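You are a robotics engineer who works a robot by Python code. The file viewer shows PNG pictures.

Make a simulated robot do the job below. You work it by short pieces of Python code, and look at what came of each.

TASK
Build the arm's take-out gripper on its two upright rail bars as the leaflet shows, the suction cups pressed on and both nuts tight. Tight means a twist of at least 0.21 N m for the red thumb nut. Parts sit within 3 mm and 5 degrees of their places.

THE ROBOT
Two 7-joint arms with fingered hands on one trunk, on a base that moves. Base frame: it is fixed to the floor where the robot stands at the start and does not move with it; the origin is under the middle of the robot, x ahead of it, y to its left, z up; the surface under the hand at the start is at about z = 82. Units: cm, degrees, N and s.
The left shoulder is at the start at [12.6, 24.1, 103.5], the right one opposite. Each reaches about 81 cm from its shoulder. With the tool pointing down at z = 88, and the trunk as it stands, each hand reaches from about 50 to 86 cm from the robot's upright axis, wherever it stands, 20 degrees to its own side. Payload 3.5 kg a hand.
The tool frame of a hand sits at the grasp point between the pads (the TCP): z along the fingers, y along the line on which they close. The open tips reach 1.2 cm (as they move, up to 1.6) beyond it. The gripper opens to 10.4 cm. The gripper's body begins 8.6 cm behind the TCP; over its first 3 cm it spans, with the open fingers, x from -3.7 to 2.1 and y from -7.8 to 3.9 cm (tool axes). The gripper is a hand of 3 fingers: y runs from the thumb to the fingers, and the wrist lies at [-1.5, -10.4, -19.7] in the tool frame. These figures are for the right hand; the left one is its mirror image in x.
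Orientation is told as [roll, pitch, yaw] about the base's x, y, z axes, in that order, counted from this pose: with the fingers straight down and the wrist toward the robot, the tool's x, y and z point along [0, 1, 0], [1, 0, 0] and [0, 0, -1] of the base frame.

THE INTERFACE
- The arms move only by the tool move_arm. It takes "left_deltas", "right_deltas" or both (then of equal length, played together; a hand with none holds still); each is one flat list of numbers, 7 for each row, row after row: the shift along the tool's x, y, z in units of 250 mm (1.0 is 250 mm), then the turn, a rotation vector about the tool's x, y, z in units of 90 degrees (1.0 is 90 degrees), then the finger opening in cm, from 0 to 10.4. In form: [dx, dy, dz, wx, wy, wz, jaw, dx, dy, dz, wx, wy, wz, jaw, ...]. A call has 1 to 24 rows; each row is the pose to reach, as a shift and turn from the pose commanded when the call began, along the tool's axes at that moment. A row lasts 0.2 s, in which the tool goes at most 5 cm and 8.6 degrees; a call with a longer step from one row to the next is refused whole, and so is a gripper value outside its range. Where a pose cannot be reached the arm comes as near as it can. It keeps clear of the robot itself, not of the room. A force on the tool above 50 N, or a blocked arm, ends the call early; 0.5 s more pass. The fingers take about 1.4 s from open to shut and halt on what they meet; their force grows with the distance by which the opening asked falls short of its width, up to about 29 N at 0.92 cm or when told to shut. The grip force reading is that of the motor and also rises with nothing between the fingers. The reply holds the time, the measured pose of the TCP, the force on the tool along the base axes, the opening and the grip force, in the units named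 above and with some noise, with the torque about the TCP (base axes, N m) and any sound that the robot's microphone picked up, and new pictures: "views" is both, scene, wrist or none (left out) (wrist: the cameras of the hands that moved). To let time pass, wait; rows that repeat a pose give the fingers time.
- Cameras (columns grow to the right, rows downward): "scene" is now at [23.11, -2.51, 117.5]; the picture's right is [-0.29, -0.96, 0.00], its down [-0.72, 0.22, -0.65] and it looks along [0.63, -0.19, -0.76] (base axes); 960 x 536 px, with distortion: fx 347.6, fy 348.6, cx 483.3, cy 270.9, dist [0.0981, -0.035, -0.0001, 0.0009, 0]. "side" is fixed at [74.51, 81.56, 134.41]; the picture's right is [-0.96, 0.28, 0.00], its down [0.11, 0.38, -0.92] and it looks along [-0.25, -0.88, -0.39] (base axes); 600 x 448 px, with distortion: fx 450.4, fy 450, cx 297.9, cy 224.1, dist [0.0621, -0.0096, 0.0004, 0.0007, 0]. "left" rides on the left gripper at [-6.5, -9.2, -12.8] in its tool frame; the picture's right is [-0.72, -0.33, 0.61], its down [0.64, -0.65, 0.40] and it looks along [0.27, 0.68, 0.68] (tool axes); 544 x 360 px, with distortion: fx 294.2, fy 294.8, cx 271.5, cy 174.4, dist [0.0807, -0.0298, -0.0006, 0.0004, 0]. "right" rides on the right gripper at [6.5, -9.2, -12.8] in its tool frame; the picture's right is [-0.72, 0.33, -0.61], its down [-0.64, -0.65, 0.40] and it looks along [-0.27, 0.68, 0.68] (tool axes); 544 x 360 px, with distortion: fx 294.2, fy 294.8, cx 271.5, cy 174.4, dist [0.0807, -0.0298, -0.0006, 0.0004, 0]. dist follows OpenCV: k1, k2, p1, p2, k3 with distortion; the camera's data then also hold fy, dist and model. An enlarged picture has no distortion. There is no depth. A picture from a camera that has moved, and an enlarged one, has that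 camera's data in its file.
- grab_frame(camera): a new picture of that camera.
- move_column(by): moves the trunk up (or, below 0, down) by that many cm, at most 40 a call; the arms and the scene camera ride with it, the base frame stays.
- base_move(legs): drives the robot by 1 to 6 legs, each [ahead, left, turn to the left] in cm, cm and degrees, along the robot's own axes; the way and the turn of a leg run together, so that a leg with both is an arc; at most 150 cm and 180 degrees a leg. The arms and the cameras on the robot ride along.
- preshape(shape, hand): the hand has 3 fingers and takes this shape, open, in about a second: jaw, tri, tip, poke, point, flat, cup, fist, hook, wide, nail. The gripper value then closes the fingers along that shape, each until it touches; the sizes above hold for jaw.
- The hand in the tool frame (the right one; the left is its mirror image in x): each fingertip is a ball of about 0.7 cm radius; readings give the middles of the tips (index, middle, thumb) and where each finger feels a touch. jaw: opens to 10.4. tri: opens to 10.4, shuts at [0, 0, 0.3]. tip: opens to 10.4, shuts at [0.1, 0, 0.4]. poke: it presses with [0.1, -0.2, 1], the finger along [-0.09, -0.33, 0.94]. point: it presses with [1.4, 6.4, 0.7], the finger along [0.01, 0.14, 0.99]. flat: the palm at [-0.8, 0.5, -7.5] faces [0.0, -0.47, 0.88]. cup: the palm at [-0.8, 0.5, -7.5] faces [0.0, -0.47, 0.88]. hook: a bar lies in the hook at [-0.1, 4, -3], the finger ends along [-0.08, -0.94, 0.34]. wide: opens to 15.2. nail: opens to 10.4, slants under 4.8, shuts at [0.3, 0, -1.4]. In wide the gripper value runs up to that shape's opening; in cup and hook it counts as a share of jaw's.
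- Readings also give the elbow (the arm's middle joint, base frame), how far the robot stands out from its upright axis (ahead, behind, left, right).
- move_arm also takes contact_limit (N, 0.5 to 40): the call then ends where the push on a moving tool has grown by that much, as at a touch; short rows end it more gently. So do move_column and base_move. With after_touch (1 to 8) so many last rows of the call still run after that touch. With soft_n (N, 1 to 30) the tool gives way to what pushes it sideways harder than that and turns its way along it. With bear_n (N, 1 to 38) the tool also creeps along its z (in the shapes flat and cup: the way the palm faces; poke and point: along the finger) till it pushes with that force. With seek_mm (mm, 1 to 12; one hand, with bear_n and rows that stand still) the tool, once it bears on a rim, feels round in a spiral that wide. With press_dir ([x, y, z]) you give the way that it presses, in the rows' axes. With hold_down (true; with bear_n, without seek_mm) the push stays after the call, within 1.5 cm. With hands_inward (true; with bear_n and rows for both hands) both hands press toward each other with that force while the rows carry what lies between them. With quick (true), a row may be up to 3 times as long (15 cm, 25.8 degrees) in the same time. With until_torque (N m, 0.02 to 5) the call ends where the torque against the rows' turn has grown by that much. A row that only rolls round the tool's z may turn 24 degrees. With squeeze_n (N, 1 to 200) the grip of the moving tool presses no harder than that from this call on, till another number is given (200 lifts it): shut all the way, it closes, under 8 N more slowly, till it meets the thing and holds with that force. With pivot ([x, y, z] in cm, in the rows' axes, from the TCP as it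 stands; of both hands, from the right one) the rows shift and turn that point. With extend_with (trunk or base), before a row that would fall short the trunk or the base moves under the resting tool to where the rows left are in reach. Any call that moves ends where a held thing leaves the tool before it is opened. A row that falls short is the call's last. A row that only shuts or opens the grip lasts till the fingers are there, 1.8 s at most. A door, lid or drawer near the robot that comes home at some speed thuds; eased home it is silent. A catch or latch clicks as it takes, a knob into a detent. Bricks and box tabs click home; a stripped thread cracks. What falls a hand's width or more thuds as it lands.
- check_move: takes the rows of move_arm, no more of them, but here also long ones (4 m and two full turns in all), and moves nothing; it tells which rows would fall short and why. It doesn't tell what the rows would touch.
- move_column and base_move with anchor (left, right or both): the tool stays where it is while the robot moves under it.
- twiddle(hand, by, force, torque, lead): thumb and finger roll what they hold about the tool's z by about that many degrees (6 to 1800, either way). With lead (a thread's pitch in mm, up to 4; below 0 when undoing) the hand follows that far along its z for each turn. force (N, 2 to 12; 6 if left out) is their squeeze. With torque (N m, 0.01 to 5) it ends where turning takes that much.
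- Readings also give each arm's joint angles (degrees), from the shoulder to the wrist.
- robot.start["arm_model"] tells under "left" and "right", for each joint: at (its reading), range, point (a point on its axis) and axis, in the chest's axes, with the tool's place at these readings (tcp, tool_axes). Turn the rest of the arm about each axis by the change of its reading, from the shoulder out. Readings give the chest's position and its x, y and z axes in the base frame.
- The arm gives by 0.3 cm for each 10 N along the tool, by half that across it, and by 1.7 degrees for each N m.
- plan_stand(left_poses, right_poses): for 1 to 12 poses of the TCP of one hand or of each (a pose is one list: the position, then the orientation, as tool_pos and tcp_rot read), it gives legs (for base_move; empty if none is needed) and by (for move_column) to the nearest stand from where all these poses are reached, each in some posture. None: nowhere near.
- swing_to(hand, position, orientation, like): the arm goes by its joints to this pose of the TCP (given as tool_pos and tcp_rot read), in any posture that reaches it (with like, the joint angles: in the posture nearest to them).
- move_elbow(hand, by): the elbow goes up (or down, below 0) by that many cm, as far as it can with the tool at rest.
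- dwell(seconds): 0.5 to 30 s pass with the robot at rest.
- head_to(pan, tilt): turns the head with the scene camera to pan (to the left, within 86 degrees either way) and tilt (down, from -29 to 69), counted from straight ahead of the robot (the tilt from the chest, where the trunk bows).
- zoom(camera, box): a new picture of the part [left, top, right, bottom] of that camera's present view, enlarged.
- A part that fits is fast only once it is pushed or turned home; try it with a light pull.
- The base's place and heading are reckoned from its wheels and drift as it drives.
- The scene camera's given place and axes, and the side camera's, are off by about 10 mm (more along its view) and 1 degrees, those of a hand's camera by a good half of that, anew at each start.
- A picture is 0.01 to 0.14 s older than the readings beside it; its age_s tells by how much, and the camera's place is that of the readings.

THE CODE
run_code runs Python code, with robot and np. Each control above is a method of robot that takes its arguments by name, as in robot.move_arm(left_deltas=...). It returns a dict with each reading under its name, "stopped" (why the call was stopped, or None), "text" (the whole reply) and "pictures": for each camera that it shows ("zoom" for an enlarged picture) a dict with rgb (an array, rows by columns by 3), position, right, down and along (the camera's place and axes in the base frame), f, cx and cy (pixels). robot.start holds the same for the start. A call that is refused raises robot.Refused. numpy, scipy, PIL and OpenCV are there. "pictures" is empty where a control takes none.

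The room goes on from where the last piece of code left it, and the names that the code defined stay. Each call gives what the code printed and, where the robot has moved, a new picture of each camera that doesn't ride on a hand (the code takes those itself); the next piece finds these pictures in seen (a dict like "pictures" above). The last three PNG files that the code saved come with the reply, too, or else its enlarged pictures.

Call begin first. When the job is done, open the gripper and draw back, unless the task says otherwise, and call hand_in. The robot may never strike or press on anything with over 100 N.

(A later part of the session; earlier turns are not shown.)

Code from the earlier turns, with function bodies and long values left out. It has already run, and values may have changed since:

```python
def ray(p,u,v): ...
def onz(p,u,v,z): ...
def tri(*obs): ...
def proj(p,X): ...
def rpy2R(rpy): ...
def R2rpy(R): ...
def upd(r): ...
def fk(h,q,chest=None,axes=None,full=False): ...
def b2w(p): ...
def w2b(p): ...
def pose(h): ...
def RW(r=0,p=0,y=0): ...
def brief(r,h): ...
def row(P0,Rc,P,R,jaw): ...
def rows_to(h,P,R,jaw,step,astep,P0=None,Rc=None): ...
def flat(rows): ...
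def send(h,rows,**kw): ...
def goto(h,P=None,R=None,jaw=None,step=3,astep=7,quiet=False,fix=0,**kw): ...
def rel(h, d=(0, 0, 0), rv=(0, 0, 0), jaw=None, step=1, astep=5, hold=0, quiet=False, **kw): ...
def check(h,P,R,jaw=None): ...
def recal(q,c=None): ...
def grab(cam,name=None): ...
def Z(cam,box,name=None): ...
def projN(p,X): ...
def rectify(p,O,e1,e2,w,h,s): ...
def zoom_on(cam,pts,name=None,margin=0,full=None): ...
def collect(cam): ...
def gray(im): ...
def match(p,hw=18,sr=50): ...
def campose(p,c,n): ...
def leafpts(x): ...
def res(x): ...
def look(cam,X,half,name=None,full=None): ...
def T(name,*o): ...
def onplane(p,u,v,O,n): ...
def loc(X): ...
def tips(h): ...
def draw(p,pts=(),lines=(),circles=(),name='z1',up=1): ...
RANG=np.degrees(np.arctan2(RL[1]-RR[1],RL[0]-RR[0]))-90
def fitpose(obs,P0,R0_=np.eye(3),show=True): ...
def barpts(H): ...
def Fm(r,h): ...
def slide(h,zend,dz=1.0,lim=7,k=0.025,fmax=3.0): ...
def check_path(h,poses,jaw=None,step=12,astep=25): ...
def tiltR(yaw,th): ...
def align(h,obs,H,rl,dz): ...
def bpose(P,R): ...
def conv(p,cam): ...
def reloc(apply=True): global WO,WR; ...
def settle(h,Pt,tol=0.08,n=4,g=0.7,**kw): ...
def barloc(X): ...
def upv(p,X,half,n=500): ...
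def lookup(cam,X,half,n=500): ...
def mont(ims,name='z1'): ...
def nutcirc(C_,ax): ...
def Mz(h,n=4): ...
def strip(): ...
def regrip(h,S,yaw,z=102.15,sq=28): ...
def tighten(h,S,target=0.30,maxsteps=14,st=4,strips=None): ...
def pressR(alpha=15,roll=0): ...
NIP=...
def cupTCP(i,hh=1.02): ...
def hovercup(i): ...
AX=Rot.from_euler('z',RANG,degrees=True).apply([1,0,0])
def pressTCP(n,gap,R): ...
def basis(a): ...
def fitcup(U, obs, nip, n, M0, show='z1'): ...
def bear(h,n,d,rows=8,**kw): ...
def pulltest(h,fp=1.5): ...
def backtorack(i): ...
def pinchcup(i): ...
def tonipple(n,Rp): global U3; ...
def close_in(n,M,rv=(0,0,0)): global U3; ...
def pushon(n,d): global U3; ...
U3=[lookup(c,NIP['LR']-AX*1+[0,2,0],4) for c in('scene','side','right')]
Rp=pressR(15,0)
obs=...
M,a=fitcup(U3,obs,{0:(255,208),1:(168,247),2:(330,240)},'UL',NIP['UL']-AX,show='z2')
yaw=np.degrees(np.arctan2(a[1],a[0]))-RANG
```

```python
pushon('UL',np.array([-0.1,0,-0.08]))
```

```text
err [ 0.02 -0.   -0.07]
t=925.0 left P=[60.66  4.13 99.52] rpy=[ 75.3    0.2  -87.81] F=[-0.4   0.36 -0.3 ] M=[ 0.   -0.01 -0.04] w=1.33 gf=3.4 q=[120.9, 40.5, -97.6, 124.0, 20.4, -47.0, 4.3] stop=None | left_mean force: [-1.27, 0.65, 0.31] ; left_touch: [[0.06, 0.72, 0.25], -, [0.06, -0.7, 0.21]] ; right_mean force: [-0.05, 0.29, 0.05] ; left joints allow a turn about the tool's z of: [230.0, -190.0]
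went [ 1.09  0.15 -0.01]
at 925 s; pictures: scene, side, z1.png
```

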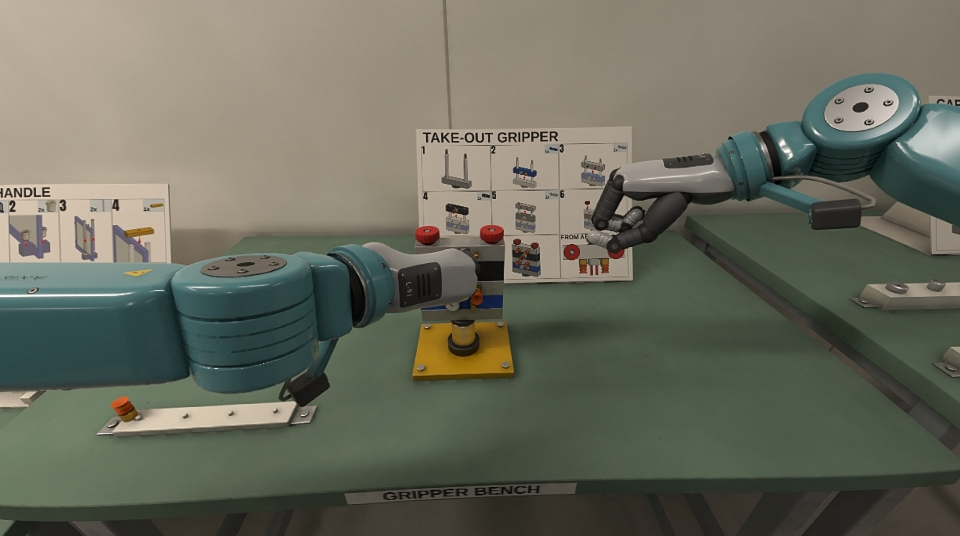

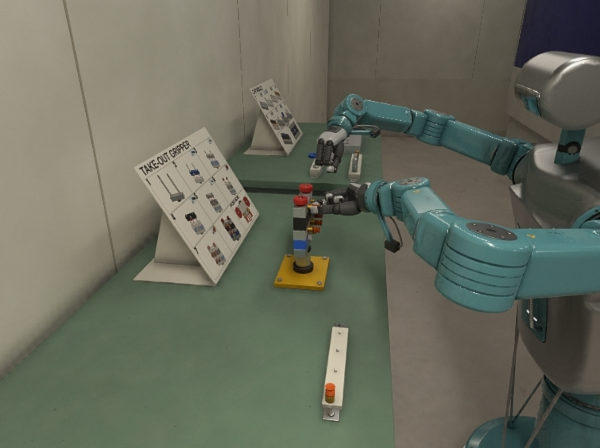

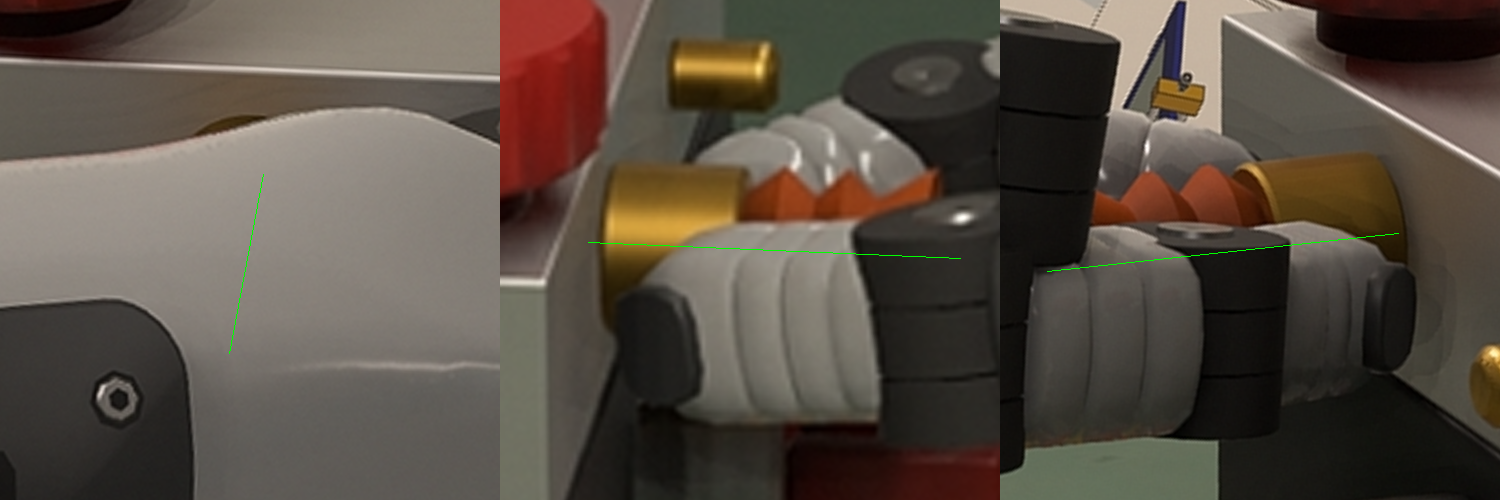

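```python
r=bear('left',6,AX,squeeze_n=12)
U3=[lookup(c,NIP['UL']-AX*0.3,2.0) for c in('side','right')]
mont([u['rgb'] for u in U3],'z1')
```

```text
t=926.8 left P=[60.76  4.08 99.34] rpy=[ 75.2    0.2  -87.91] F=[-5.05  0.98 -0.7 ] M=[-0.01 -0.02  0.01] w=1.06 gf=11.9 q=[120.8, 40.4, -97.6, 123.4, 20.6, -46.5, 4.0] stop=None | left_mean force: [-3.67, 2.06, -0.78] ; left_touch: [[0.0, 0.65, 0.41], -, [0.02, -0.7, 0.21]] ; right_mean force: [0.03, 0.0, -0.1] ; left joints allow a turn about the tool's z of: [230.0, -190.0] ; heard: snap
at 927 s; pictures: scene, side, z1.png
```

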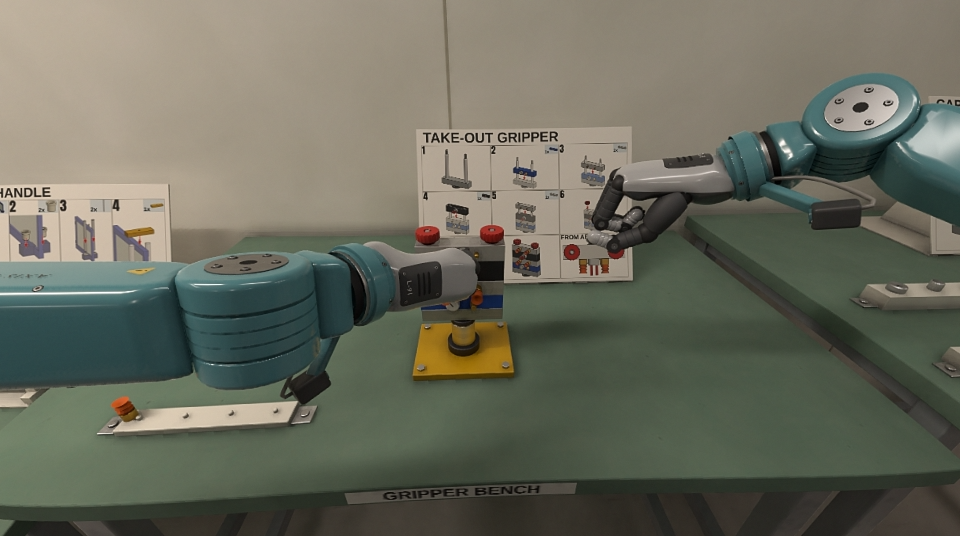

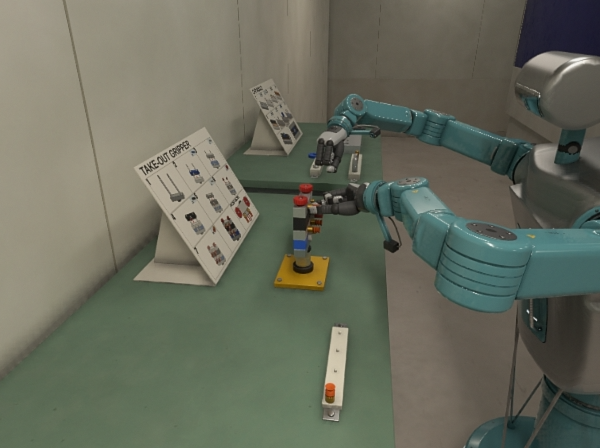

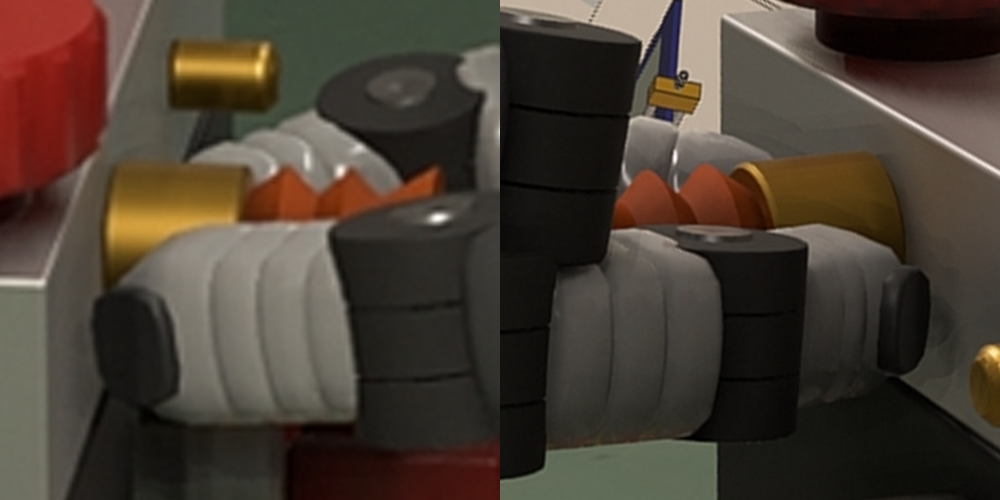

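```python
pulltest('left')
r=rel('left',AX*0.03,jaw=2.1,hold=2)
print(tips('left'))
r=rel('left',-AX*4.5,step=0.6,contact_limit=3)
U3=[lookup(c,NIP['UL']-AX*1+[0,-2,-2.5],5) for c in('scene','side','right')]
mont([u['rgb'] for u in U3],'z1')
```

```text
[60.76  4.08 99.34] [-5.14  0.89 -0.88]
[60.75  4.11 99.36] [-4.43 -0.13 -1.87]
[60.8   4.09 99.45] [-2.07 -1.08 -0.67]
[60.78  4.09 99.47] [-0.19 -1.5  -0.27]
[60.79  4.09 99.46] [ 0.25 -0.68  0.64]
[60.75  4.08 99.46] [ 1.99 -0.34  0.36]
t=933.7 left P=[60.68  4.04 99.3 ] rpy=[ 75.4    0.2  -87.91] F=[-0.05 -0.13  0.3 ] M=[-0.01 -0.    0.01] w=2.31 gf=0.1 q=[120.5, 40.5, -97.5, 123.9, 20.2, -46.9, 4.2] stop=None | left_mean force: [-0.22, -0.12, 0.14] ; right_mean force: [-0.04, -0.11, 0.0] ; left joints allow a turn about the tool's z of: [230.0, -190.0]
[[ 61.14   2.31  99.18]
 [ 56.21   4.3  101.38]
 [ 60.92   5.83  99.28]]
t=936.0 left P=[56.05  3.69 99.44] rpy=[ 75.4    0.2  -87.91] F=[0.9  0.44 0.3 ] M=[0.01 0.03 0.  ] w=2.34 gf=0.1 q=[120.5, 41.7, -95.8, 133.6, 19.8, -55.5, 6.2] stop=None | left joints allow a turn about the tool's z of: [240.0, -180.0]
at 936 s; pictures: scene, side, z1.png
```

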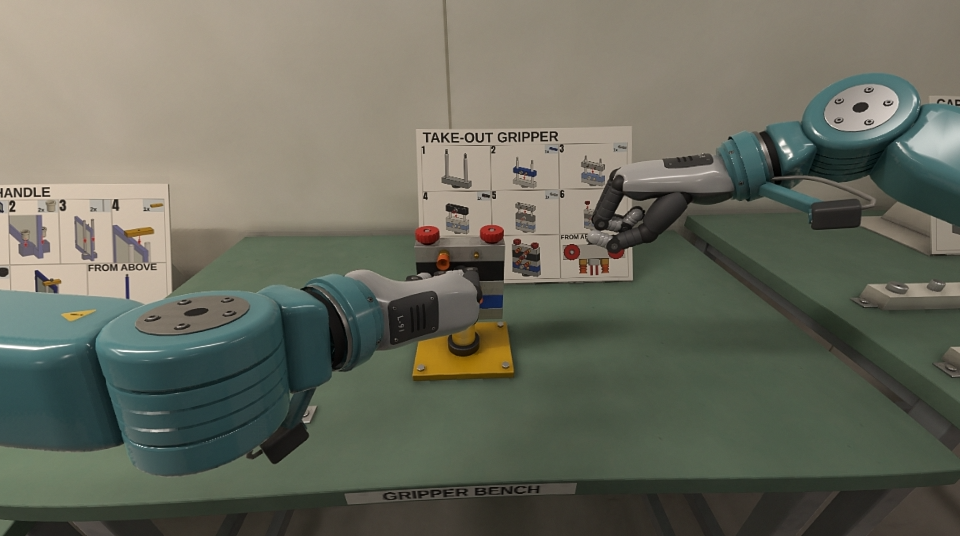

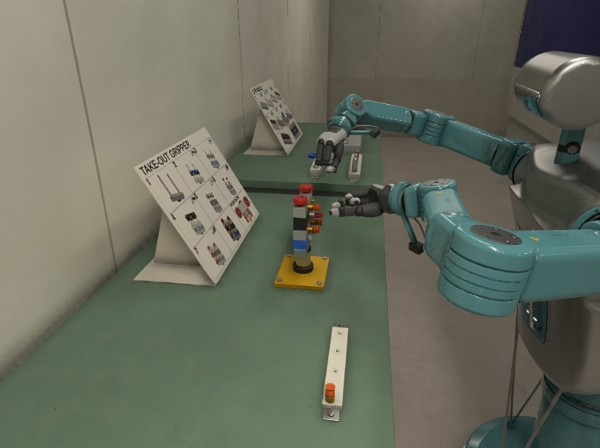

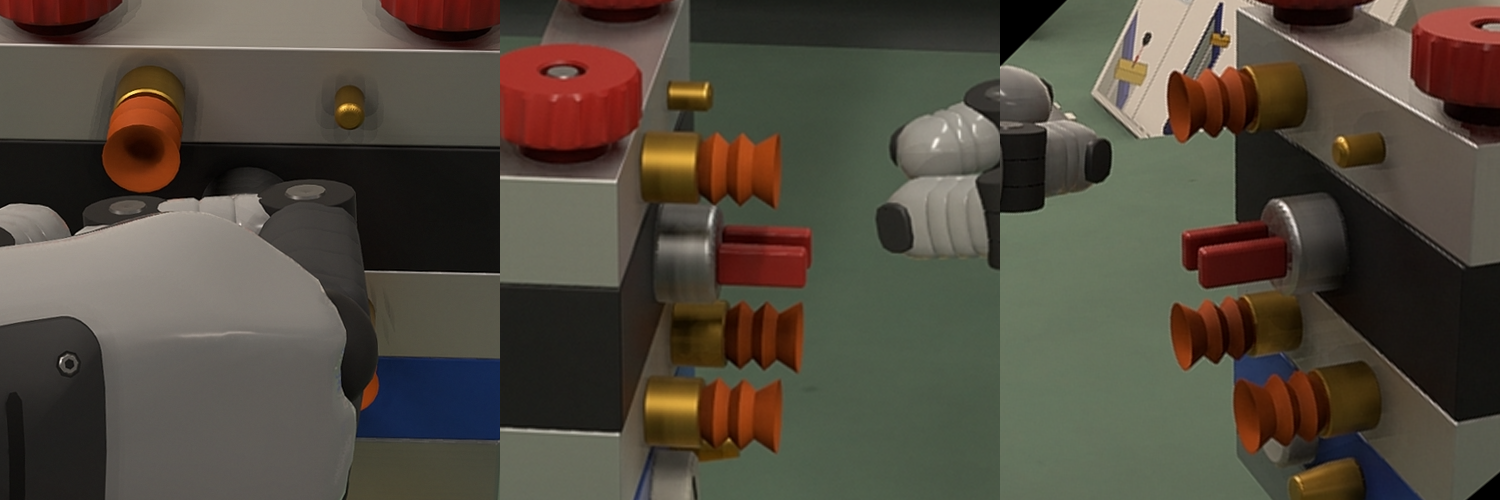

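```python
backtorack(3)
```

```text
settle 1 [0.06 0.14 0.01]
t=949.1 left P=[52.91 40.44 84.45] rpy=[-15.    -0.1   -0.11] F=[ 0.09 -0.18  0.1 ] M=[ 0.01 -0.02  0.  ] w=2.96 gf=0.0 q=[106.4, 87.6, -86.9, 106.8, 90.0, -51.9, 24.7] stop=None | left joints allow a turn about the tool's z of: [120.0, -180.0]
settle 2 [ 0.03  0.01 -0.03]
[[ 2.23  0.01 -1.64]
 [-0.31  2.15  3.14]
 [-2.18  0.04 -1.49]]
at 950 s; pictures: scene, side, z1.png
```

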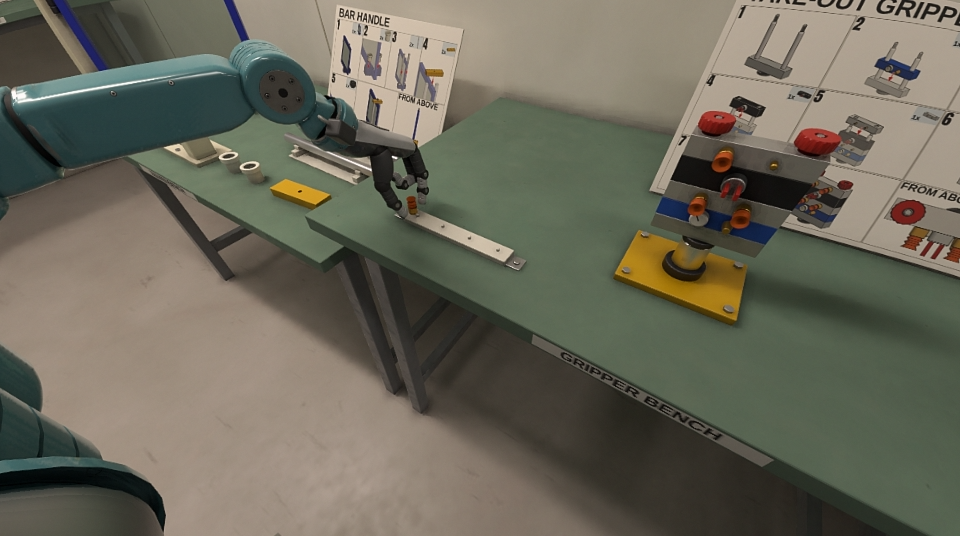

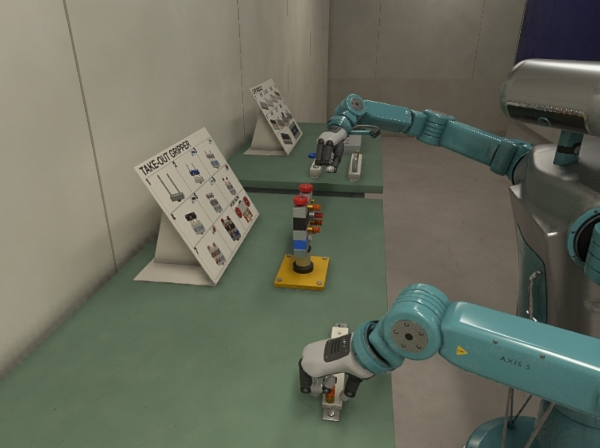

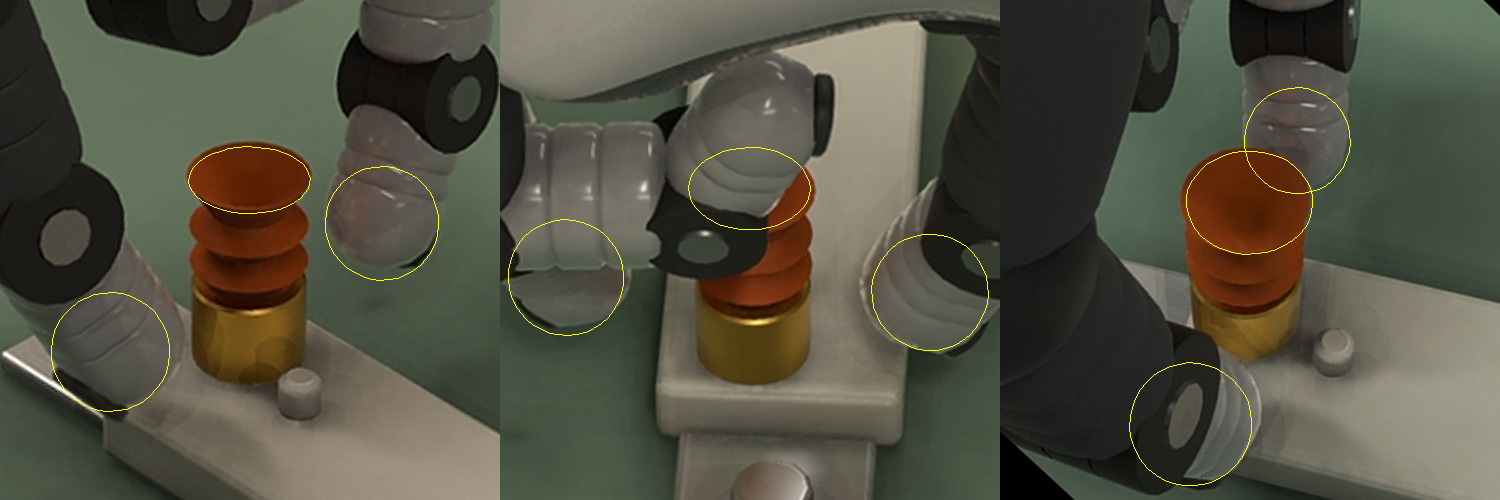

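```python
r=pinchcup(3)
```

```text
err [ 0.03  0.01 -0.02]
t=953.2 left P=[52.94 40.58 84.43] rpy=[-15.     0.    -0.01] F=[ 0.94  0.13 -0.1 ] M=[-0.02 -0.03  0.04] w=0.95 gf=6.7 q=[106.2, 87.5, -86.9, 106.3, 90.3, -51.7, 24.1] stop=None | left_mean force: [0.18, 0.02, -0.03] ; left_touch: [[-0.14, 0.75, 0.24], -, [0.05, -0.62, 0.32]] ; right_mean force: [0.04, -0.13, 0.11] ; left joints allow a turn about the tool's z of: [120.0, -180.0]
t=955.9 left P=[53.02 40.69 88.08] rpy=[-15.1   -0.1   -0.01] F=[ 0.49 -0.54 -0.8 ] M=[ 0.02  0.02 -0.02] w=1.0 gf=6.9 q=[109.0, 87.0, -82.8, 105.7, 92.2, -58.3, 24.2] stop=None | left_mean force: [0.12, -0.08, -0.71] ; left_touch: [[-0.29, 0.95, 0.33], -, [-0.24, -0.47, 0.32]] ; right_mean force: [0.01, 0.01, -0.16] ; left joints allow a turn about the tool's z of: [110.0, -170.0]
at 956 s; pictures: scene, side, z3.png
```

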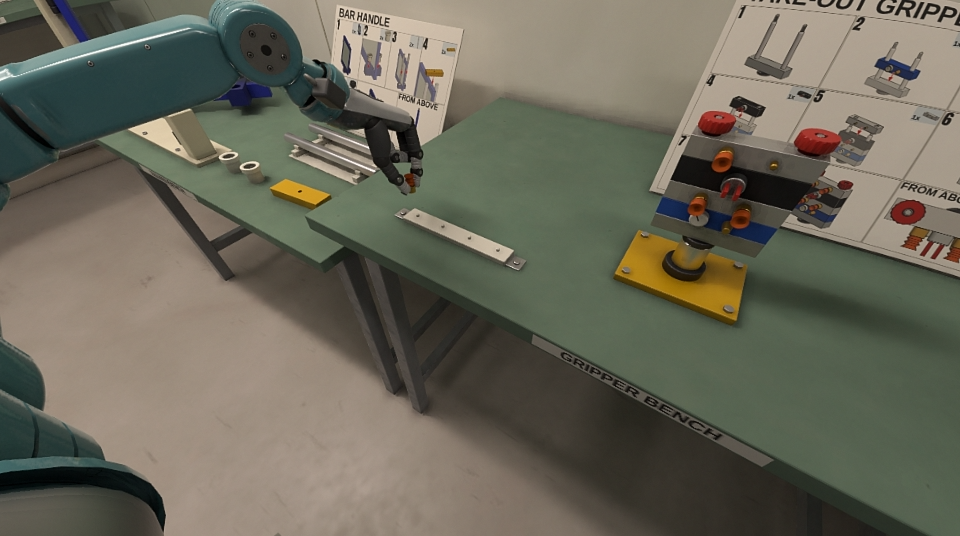

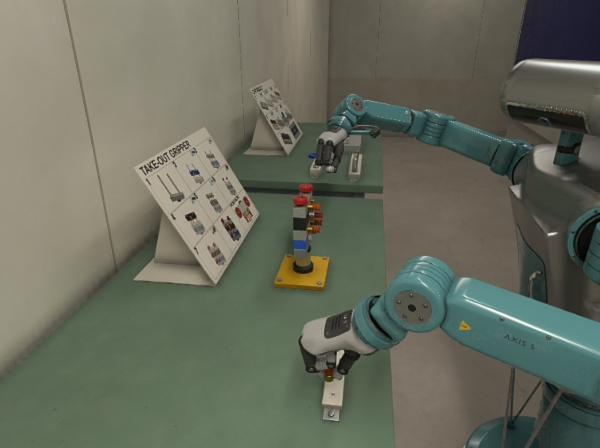

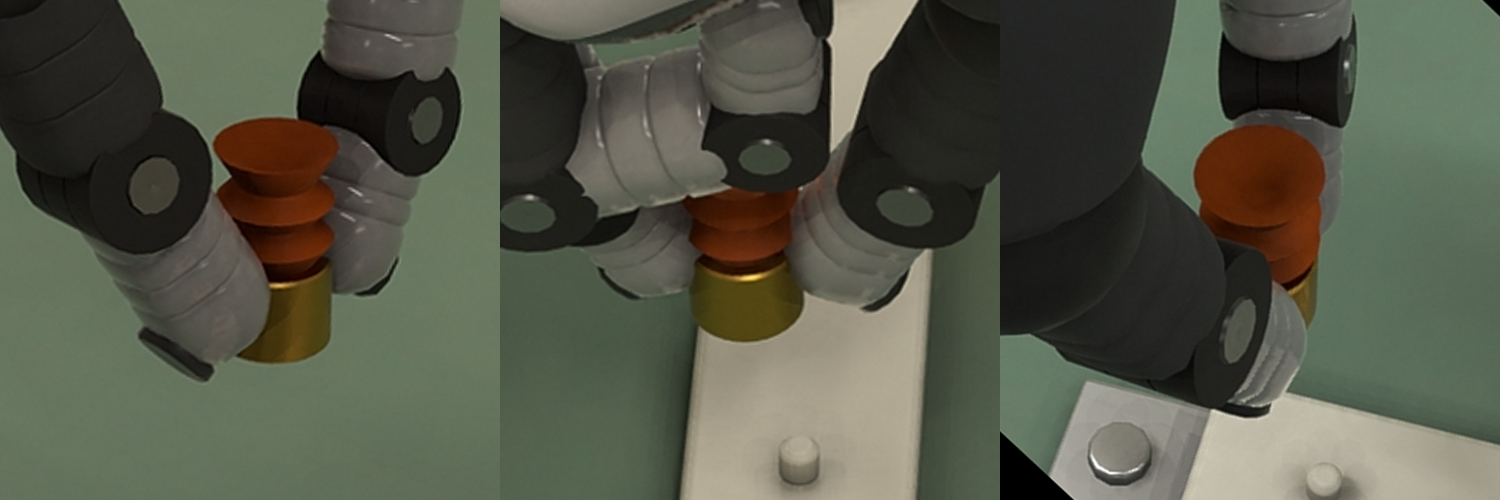

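```python
u0=[lookup(c,pose('left')[0],3) for c in('scene','left')]
r=rel('left',(0,0,-2.8),step=0.7,hold=2)
for k in range(3):
    r=rel('left',hold=5)
X=pose('left')[0]
U3=[lookup(c,X,3) for c in('scene','side','left')];mont([u['rgb'] for u in U3],'z3')
```

```text
t=957.3 left P=[53.   40.73 85.41] rpy=[-15.1    0.    -0.01] F=[0.63 0.98 0.4 ] M=[-0.    0.01 -0.03] w=1.01 gf=6.8 q=[105.7, 87.5, -84.6, 106.1, 90.8, -53.4, 24.0] stop=None | left_mean force: [0.39, -0.18, -0.05] ; left_touch: [[-0.15, 0.88, 0.27], -, [-0.07, -0.48, 0.13]] ; right_mean force: [-0.13, -0.09, 0.08] ; left joints allow a turn about the tool's z of: [120.0, -170.0]
t=958.6 left P=[53.   40.73 85.43] rpy=[-15.1    0.    -0.01] F=[-0.31  0.18  0.9 ] M=[0.02 0.01 0.  ] w=0.88 gf=7.1 q=[105.7, 87.5, -84.6, 106.2, 90.8, -53.5, 24.0] stop=None | left_mean force: [0.35, -0.02, -0.25] ; left_touch: [[-0.1, 0.75, 0.32], -, [-0.12, -0.52, 0.2]] ; right_mean force: [0.04, -0.09, -0.05] ; left joints allow a turn about the tool's z of: [110.0, -170.0]
t=959.9 left P=[53.   40.73 85.43] rpy=[-15.1    0.    -0.01] F=[-0.58 -0.17  1.2 ] M=[-0.04 -0.02 -0.02] w=0.87 gf=7.2 q=[105.7, 87.5, -84.6, 106.2, 90.8, -53.5, 24.0] stop=None | left_mean force: [-0.27, -0.02, 0.03] ; left_touch: [[-0.13, 0.79, 0.28], -, [-0.1, -0.6, 0.33]] ; right_mean force: [0.12, 0.03, -0.07] ; left joints allow a turn about the tool's z of: [110.0, -170.0]
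t=961.2 left P=[53.   40.73 85.43] rpy=[-15.1    0.    -0.01] F=[-1.11  0.68  0.1 ] M=[ 0.    0.04 -0.05] w=0.87 gf=7.2 q=[105.7, 87.5, -84.6, 106.2, 90.8, -53.5, 24.0] stop=None | left_mean force: [0.05, 0.02, -0.3] ; left_touch: [[-0.07, 0.82, 0.29], -, [-0.14, -0.6, 0.32]] ; right_mean force: [-0.14, -0.18, -0.28] ; left joints allow a turn about the tool's z of: [110.0, -170.0]
at 961 s; pictures: scene, side, z3.png
```

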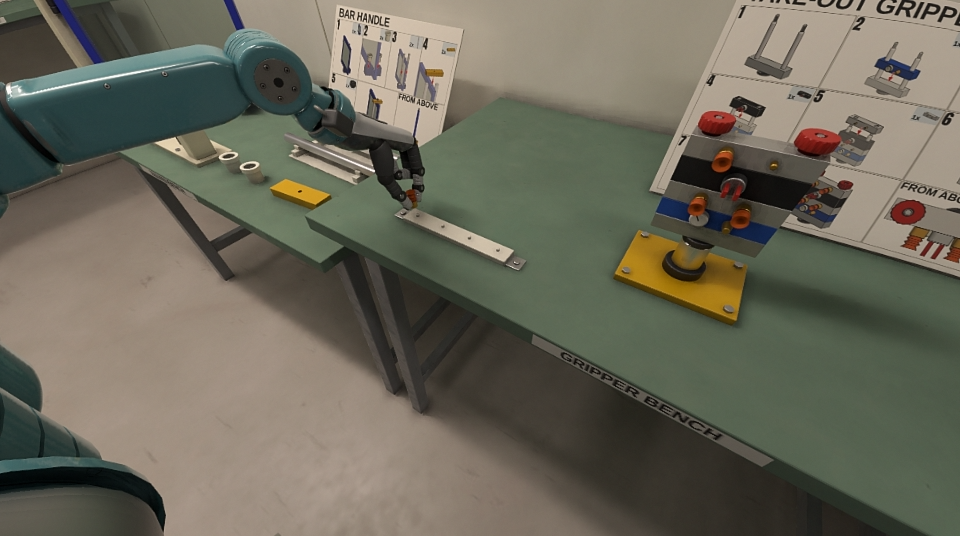

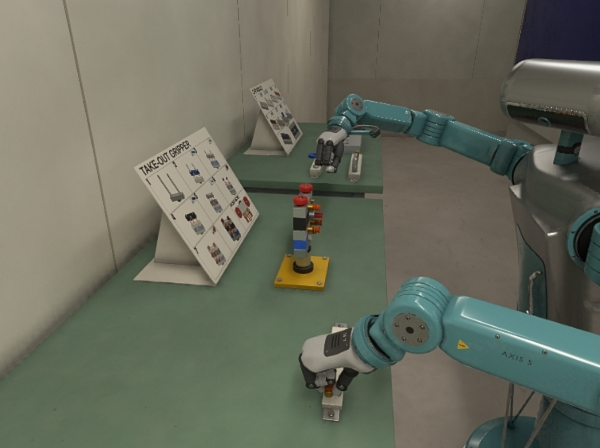

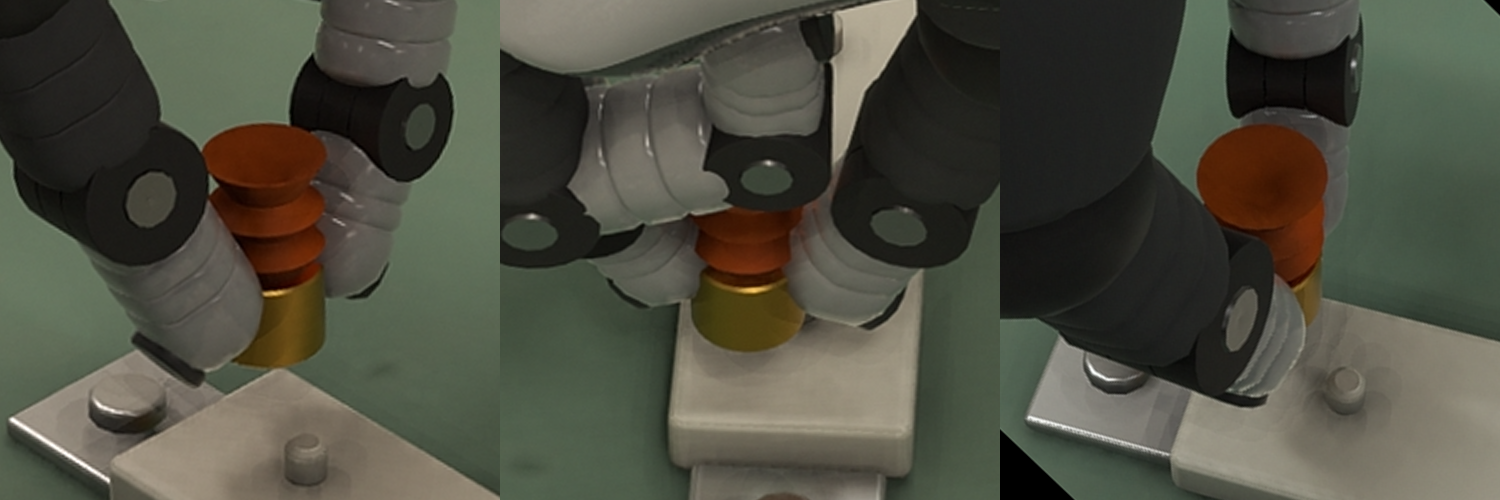

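```python
r=rel('left',(0,0,4),step=0.8,quiet=True)
Rp=pressR(15,10)
tonipple('UR',Rp)
print([projN(u,NIP['UR']).round(0) for u in U3])
```

```text
t=975.2 left P=[58.76 -0.46 99.53] rpy=[ 74.9   10.   -88.71] F=[ 1.34 -0.23  0.5 ] M=[-0.02  0.01  0.  ] w=0.91 gf=7.5 q=[121.0, 30.4, -92.4, 122.2, 31.4, -57.8, -7.9] stop=None | left_touch: [[-0.05, 0.72, 0.32], -, [-0.11, -0.58, 0.21]] ; left joints allow a turn about the tool's z of: [210.0, -180.0]
[array([248., 208.]), array([161., 246.]), array([331., 239.]), array([207., 255.])]
at 977 s; pictures: scene, side, z1.png, z2.png
```

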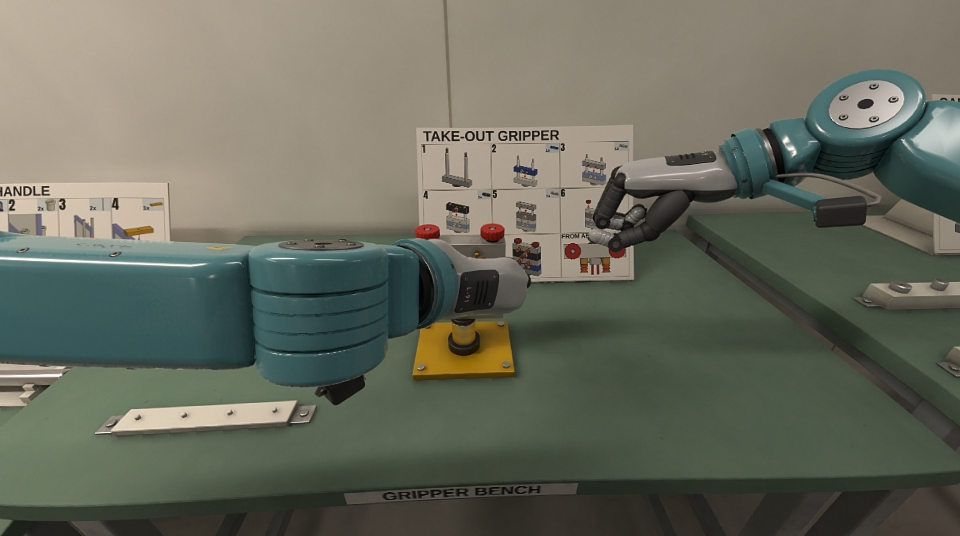

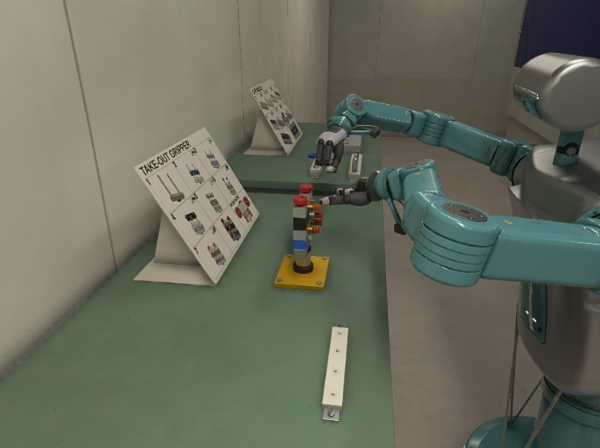

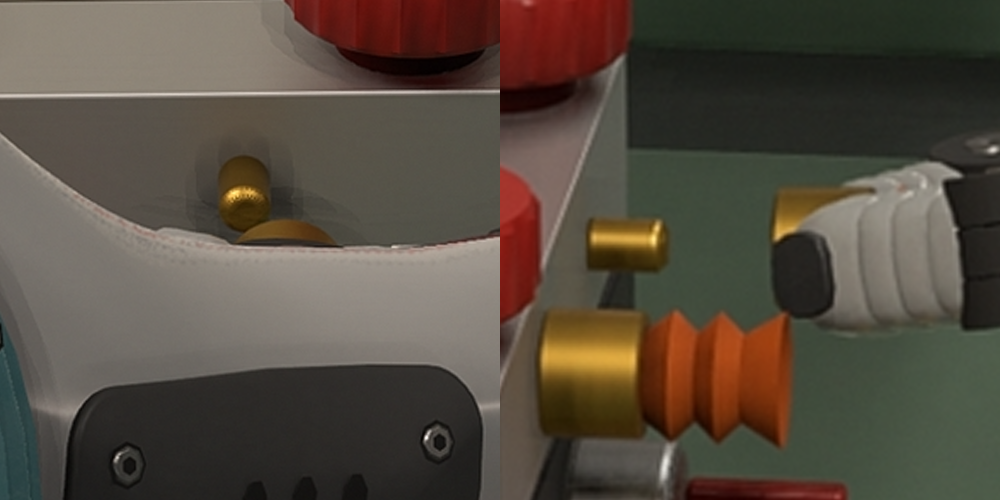

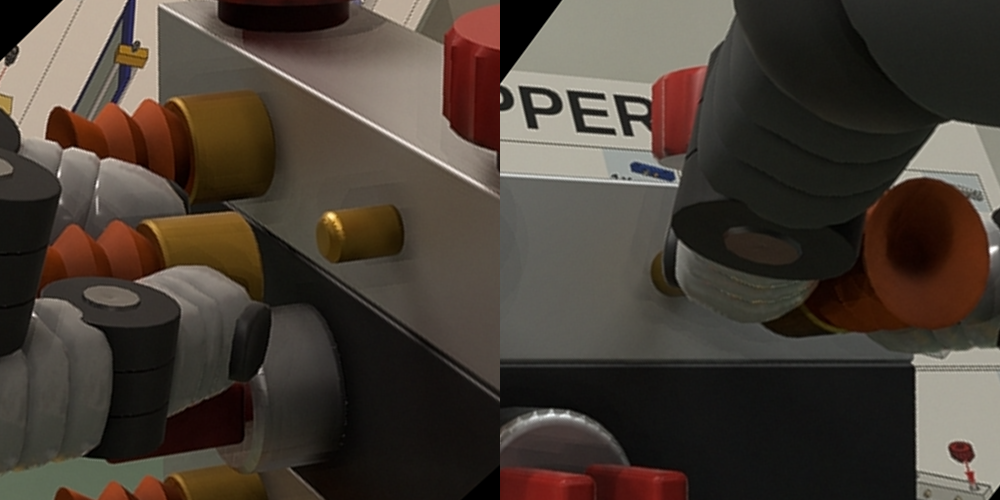

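```python
obs=[(0,'mouth',237,240),(0,'mouth',260,224),(0,'mouth',287,219),(0,'mouth',315,226),(0,'mouth',337,243),
     (1,'tan',285,187),(1,'tan',355,187),(1,'mouth',273,225),
     (2,'tan',152,220),(2,'tan',230,211),(2,'mouth',262,270),(2,'mouth',254,235),
     (3,'lipc',427,254)]
M,a=fitcup(U3,obs,{0:(244,208),1:(169,245),2:(327,238)},'UR',NIP['UR']-AX*1.2+[0,-.4,0])
```

```text
view offsets [array([-4. ,  0.3]), array([ 8.2, -1.1]), array([-3.7, -0.8]), array([0., 0.])]
mouth-nip [-1.21 -0.47 -0.13] pitch,yaw 0.5526387070198306 -2.284151564529199 res [ 0.01  0.02  0.02  0.02  0.   -0.01  0.03  0.03  0.02  0.03  0.    0.
 -0.02 -0.04  0.   -0.  ]
at 977 s; pictures: z1.png
```

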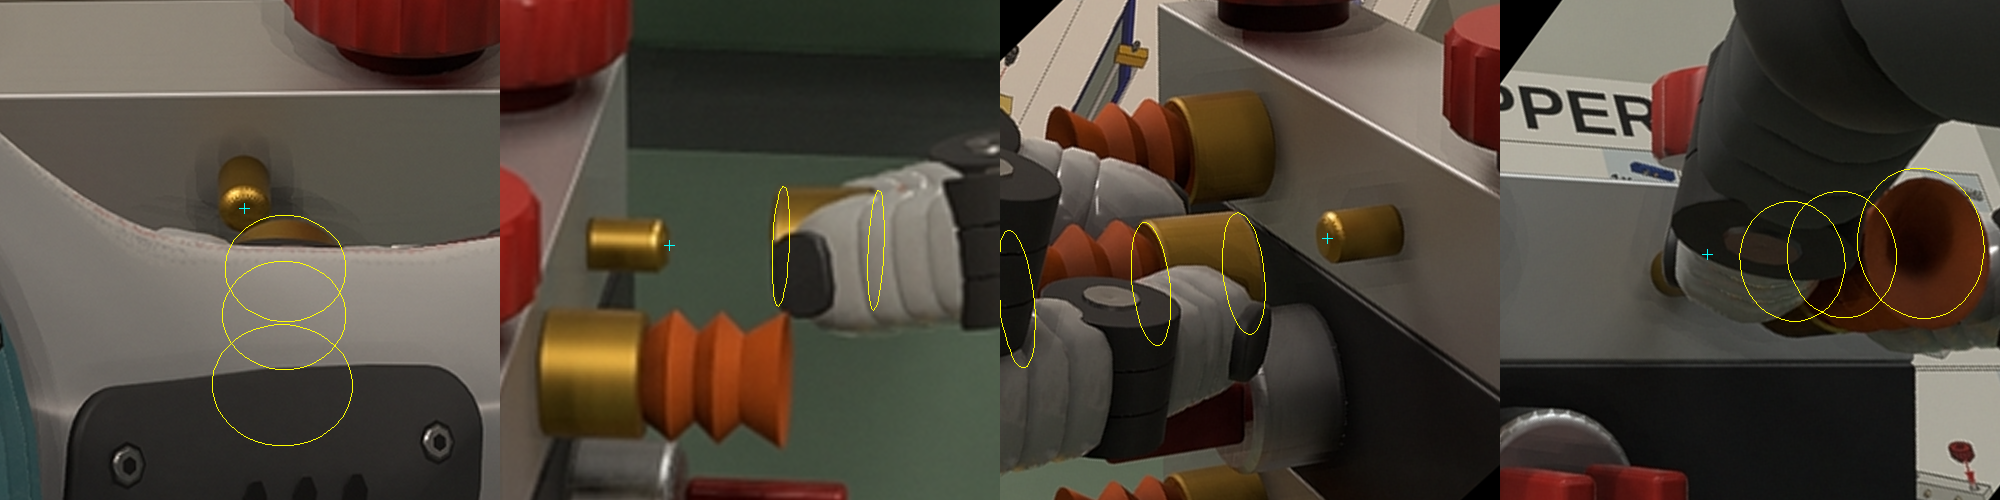

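```python
close_in('UR',M,(0,0,1.5))
```

```text
t=977.7 left P=[59.77  0.12 99.77] rpy=[ 75.    10.   -87.51] F=[0.45 0.44 0.5 ] M=[-0.04 -0.04 -0.03] w=0.91 gf=7.2 q=[121.0, 30.4, -92.4, 120.6, 31.6, -57.7, -8.3] stop=None | left_touch: [[-0.09, 0.77, 0.38], -, [-0.11, -0.55, 0.13]] ; left joints allow a turn about the tool's z of: [210.0, -180.0]
err [ 0.01 -0.    0.03]
at 978 s; pictures: scene, side, z1.png
```

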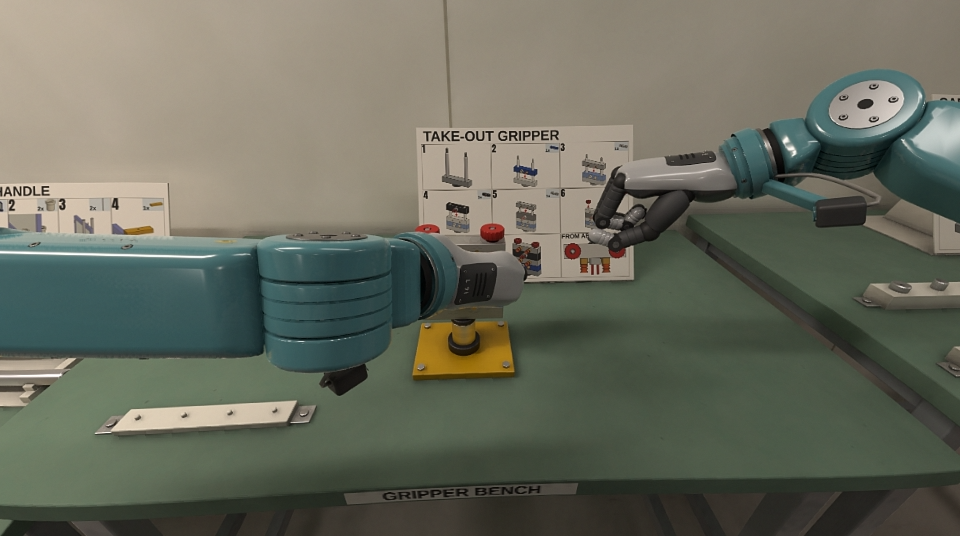

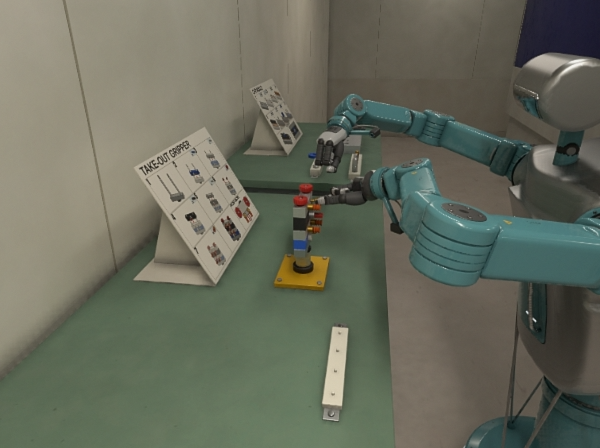

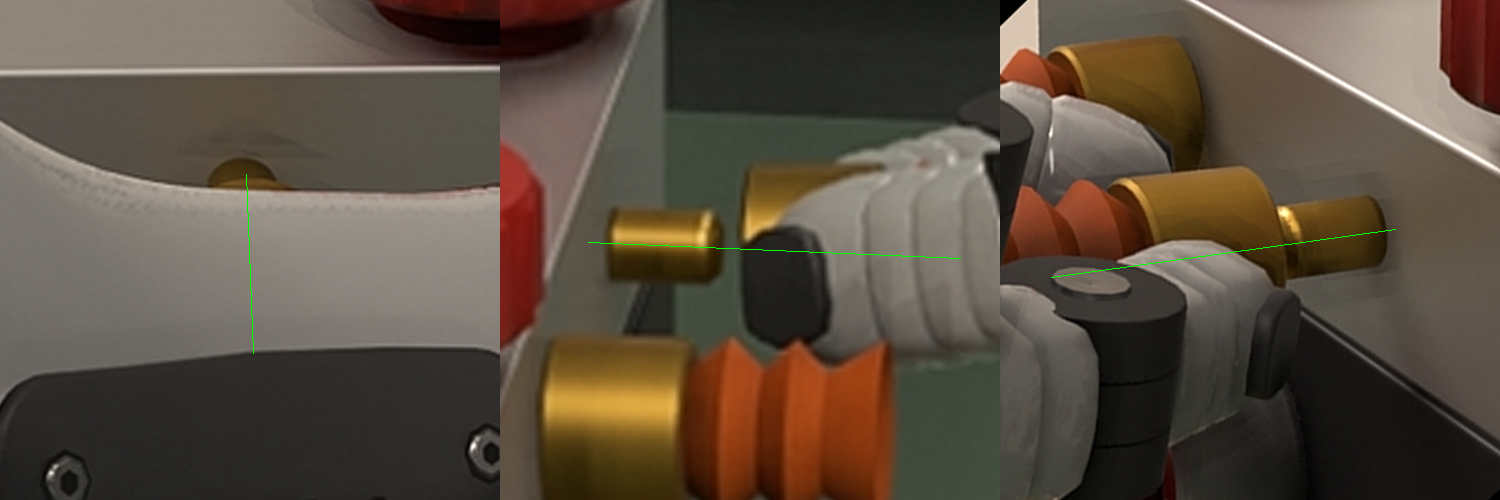

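```python
pushon('UR',np.array([0,0.0,0.0]))
```

```text
err [0. 0. 0.]
t=980.0 left P=[60.31 -0.17 99.7 ] rpy=[ 75.     9.9  -87.51] F=[-0.54  0.18 -0.5 ] M=[-0.01 -0.02  0.03] w=0.91 gf=7.5 q=[120.8, 29.9, -92.3, 119.4, 31.7, -57.2, -8.7] stop=stopped in row 8 (left hand): the force on the tool changed by as much as was asked; the commanded pose now lies on the row's line, as far along as the tool got | left_touch: [[-0.13, 0.73, 0.42], -, [-0.09, -0.58, 0.21]] ; left joints allow a turn about the tool's z of: [210.0, -180.0] ; stopped in row 8 (left hand): the force on the tool changed by as much as was asked; the commanded pose now lies on the row's line, as far along as the tool got
went [ 0.64 -0.14  0.  ]
at 980 s; pictures: scene, side, z1.png
```

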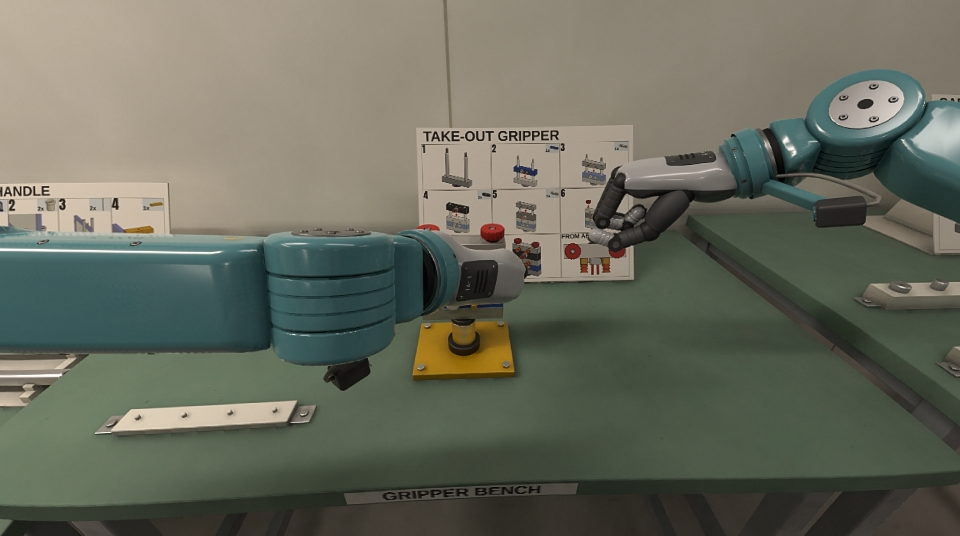

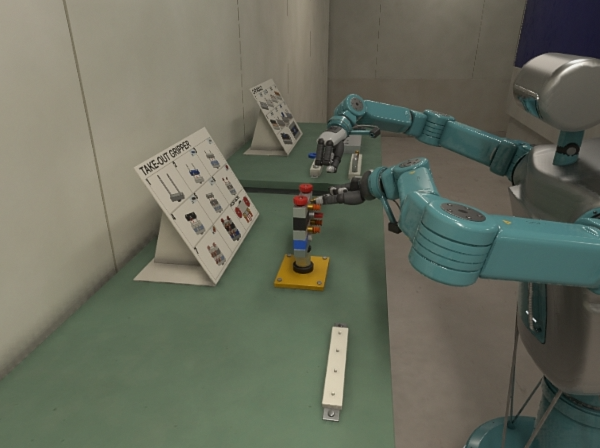

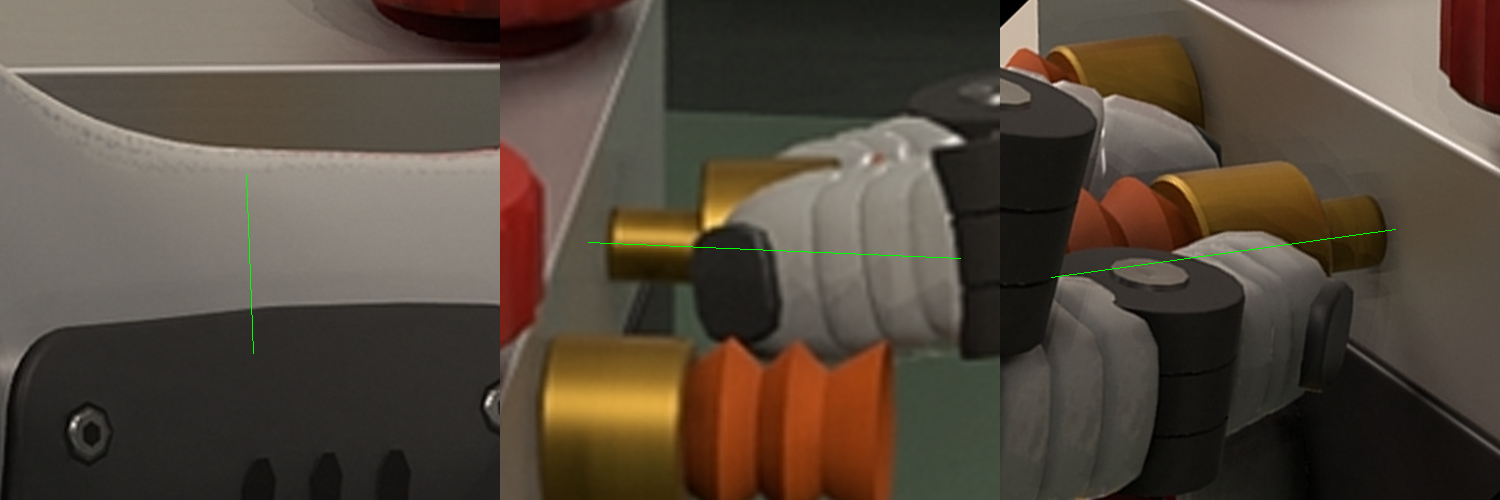

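```python
P0=pose('left')[0]
r=rel('left',AX*0.75+[0,0.06,0],step=0.08,contact_limit=3.5,hold=2)
print(pose('left')[0]-P0)
U3=[lookup(c,NIP['UR']-AX*0.3,2.0) for c in('side','right')]
mont([draw(u,lines=[(NIP['UR']-AX*2,NIP['UR']+AX)],name=None) for u in U3],'z1')
```

```text
t=982.6 left P=[60.82 -0.06 99.64] rpy=[ 75.    10.   -87.51] F=[-1.83 -0.12 -0.9 ] M=[-0.03  0.03  0.  ] w=0.79 gf=6.8 q=[120.6, 29.9, -92.4, 118.0, 32.0, -56.0, -9.5] stop=None | left_mean force: [-1.16, 1.18, -1.26] ; left_touch: [[-0.09, 0.69, 0.34], -, [0.04, -0.58, 0.23]] ; right_mean force: [-0.12, -0.24, -0.05] ; left joints allow a turn about the tool's z of: [210.0, -180.0]
[ 0.51  0.1  -0.06]
at 983 s; pictures: scene, side, z1.png
```

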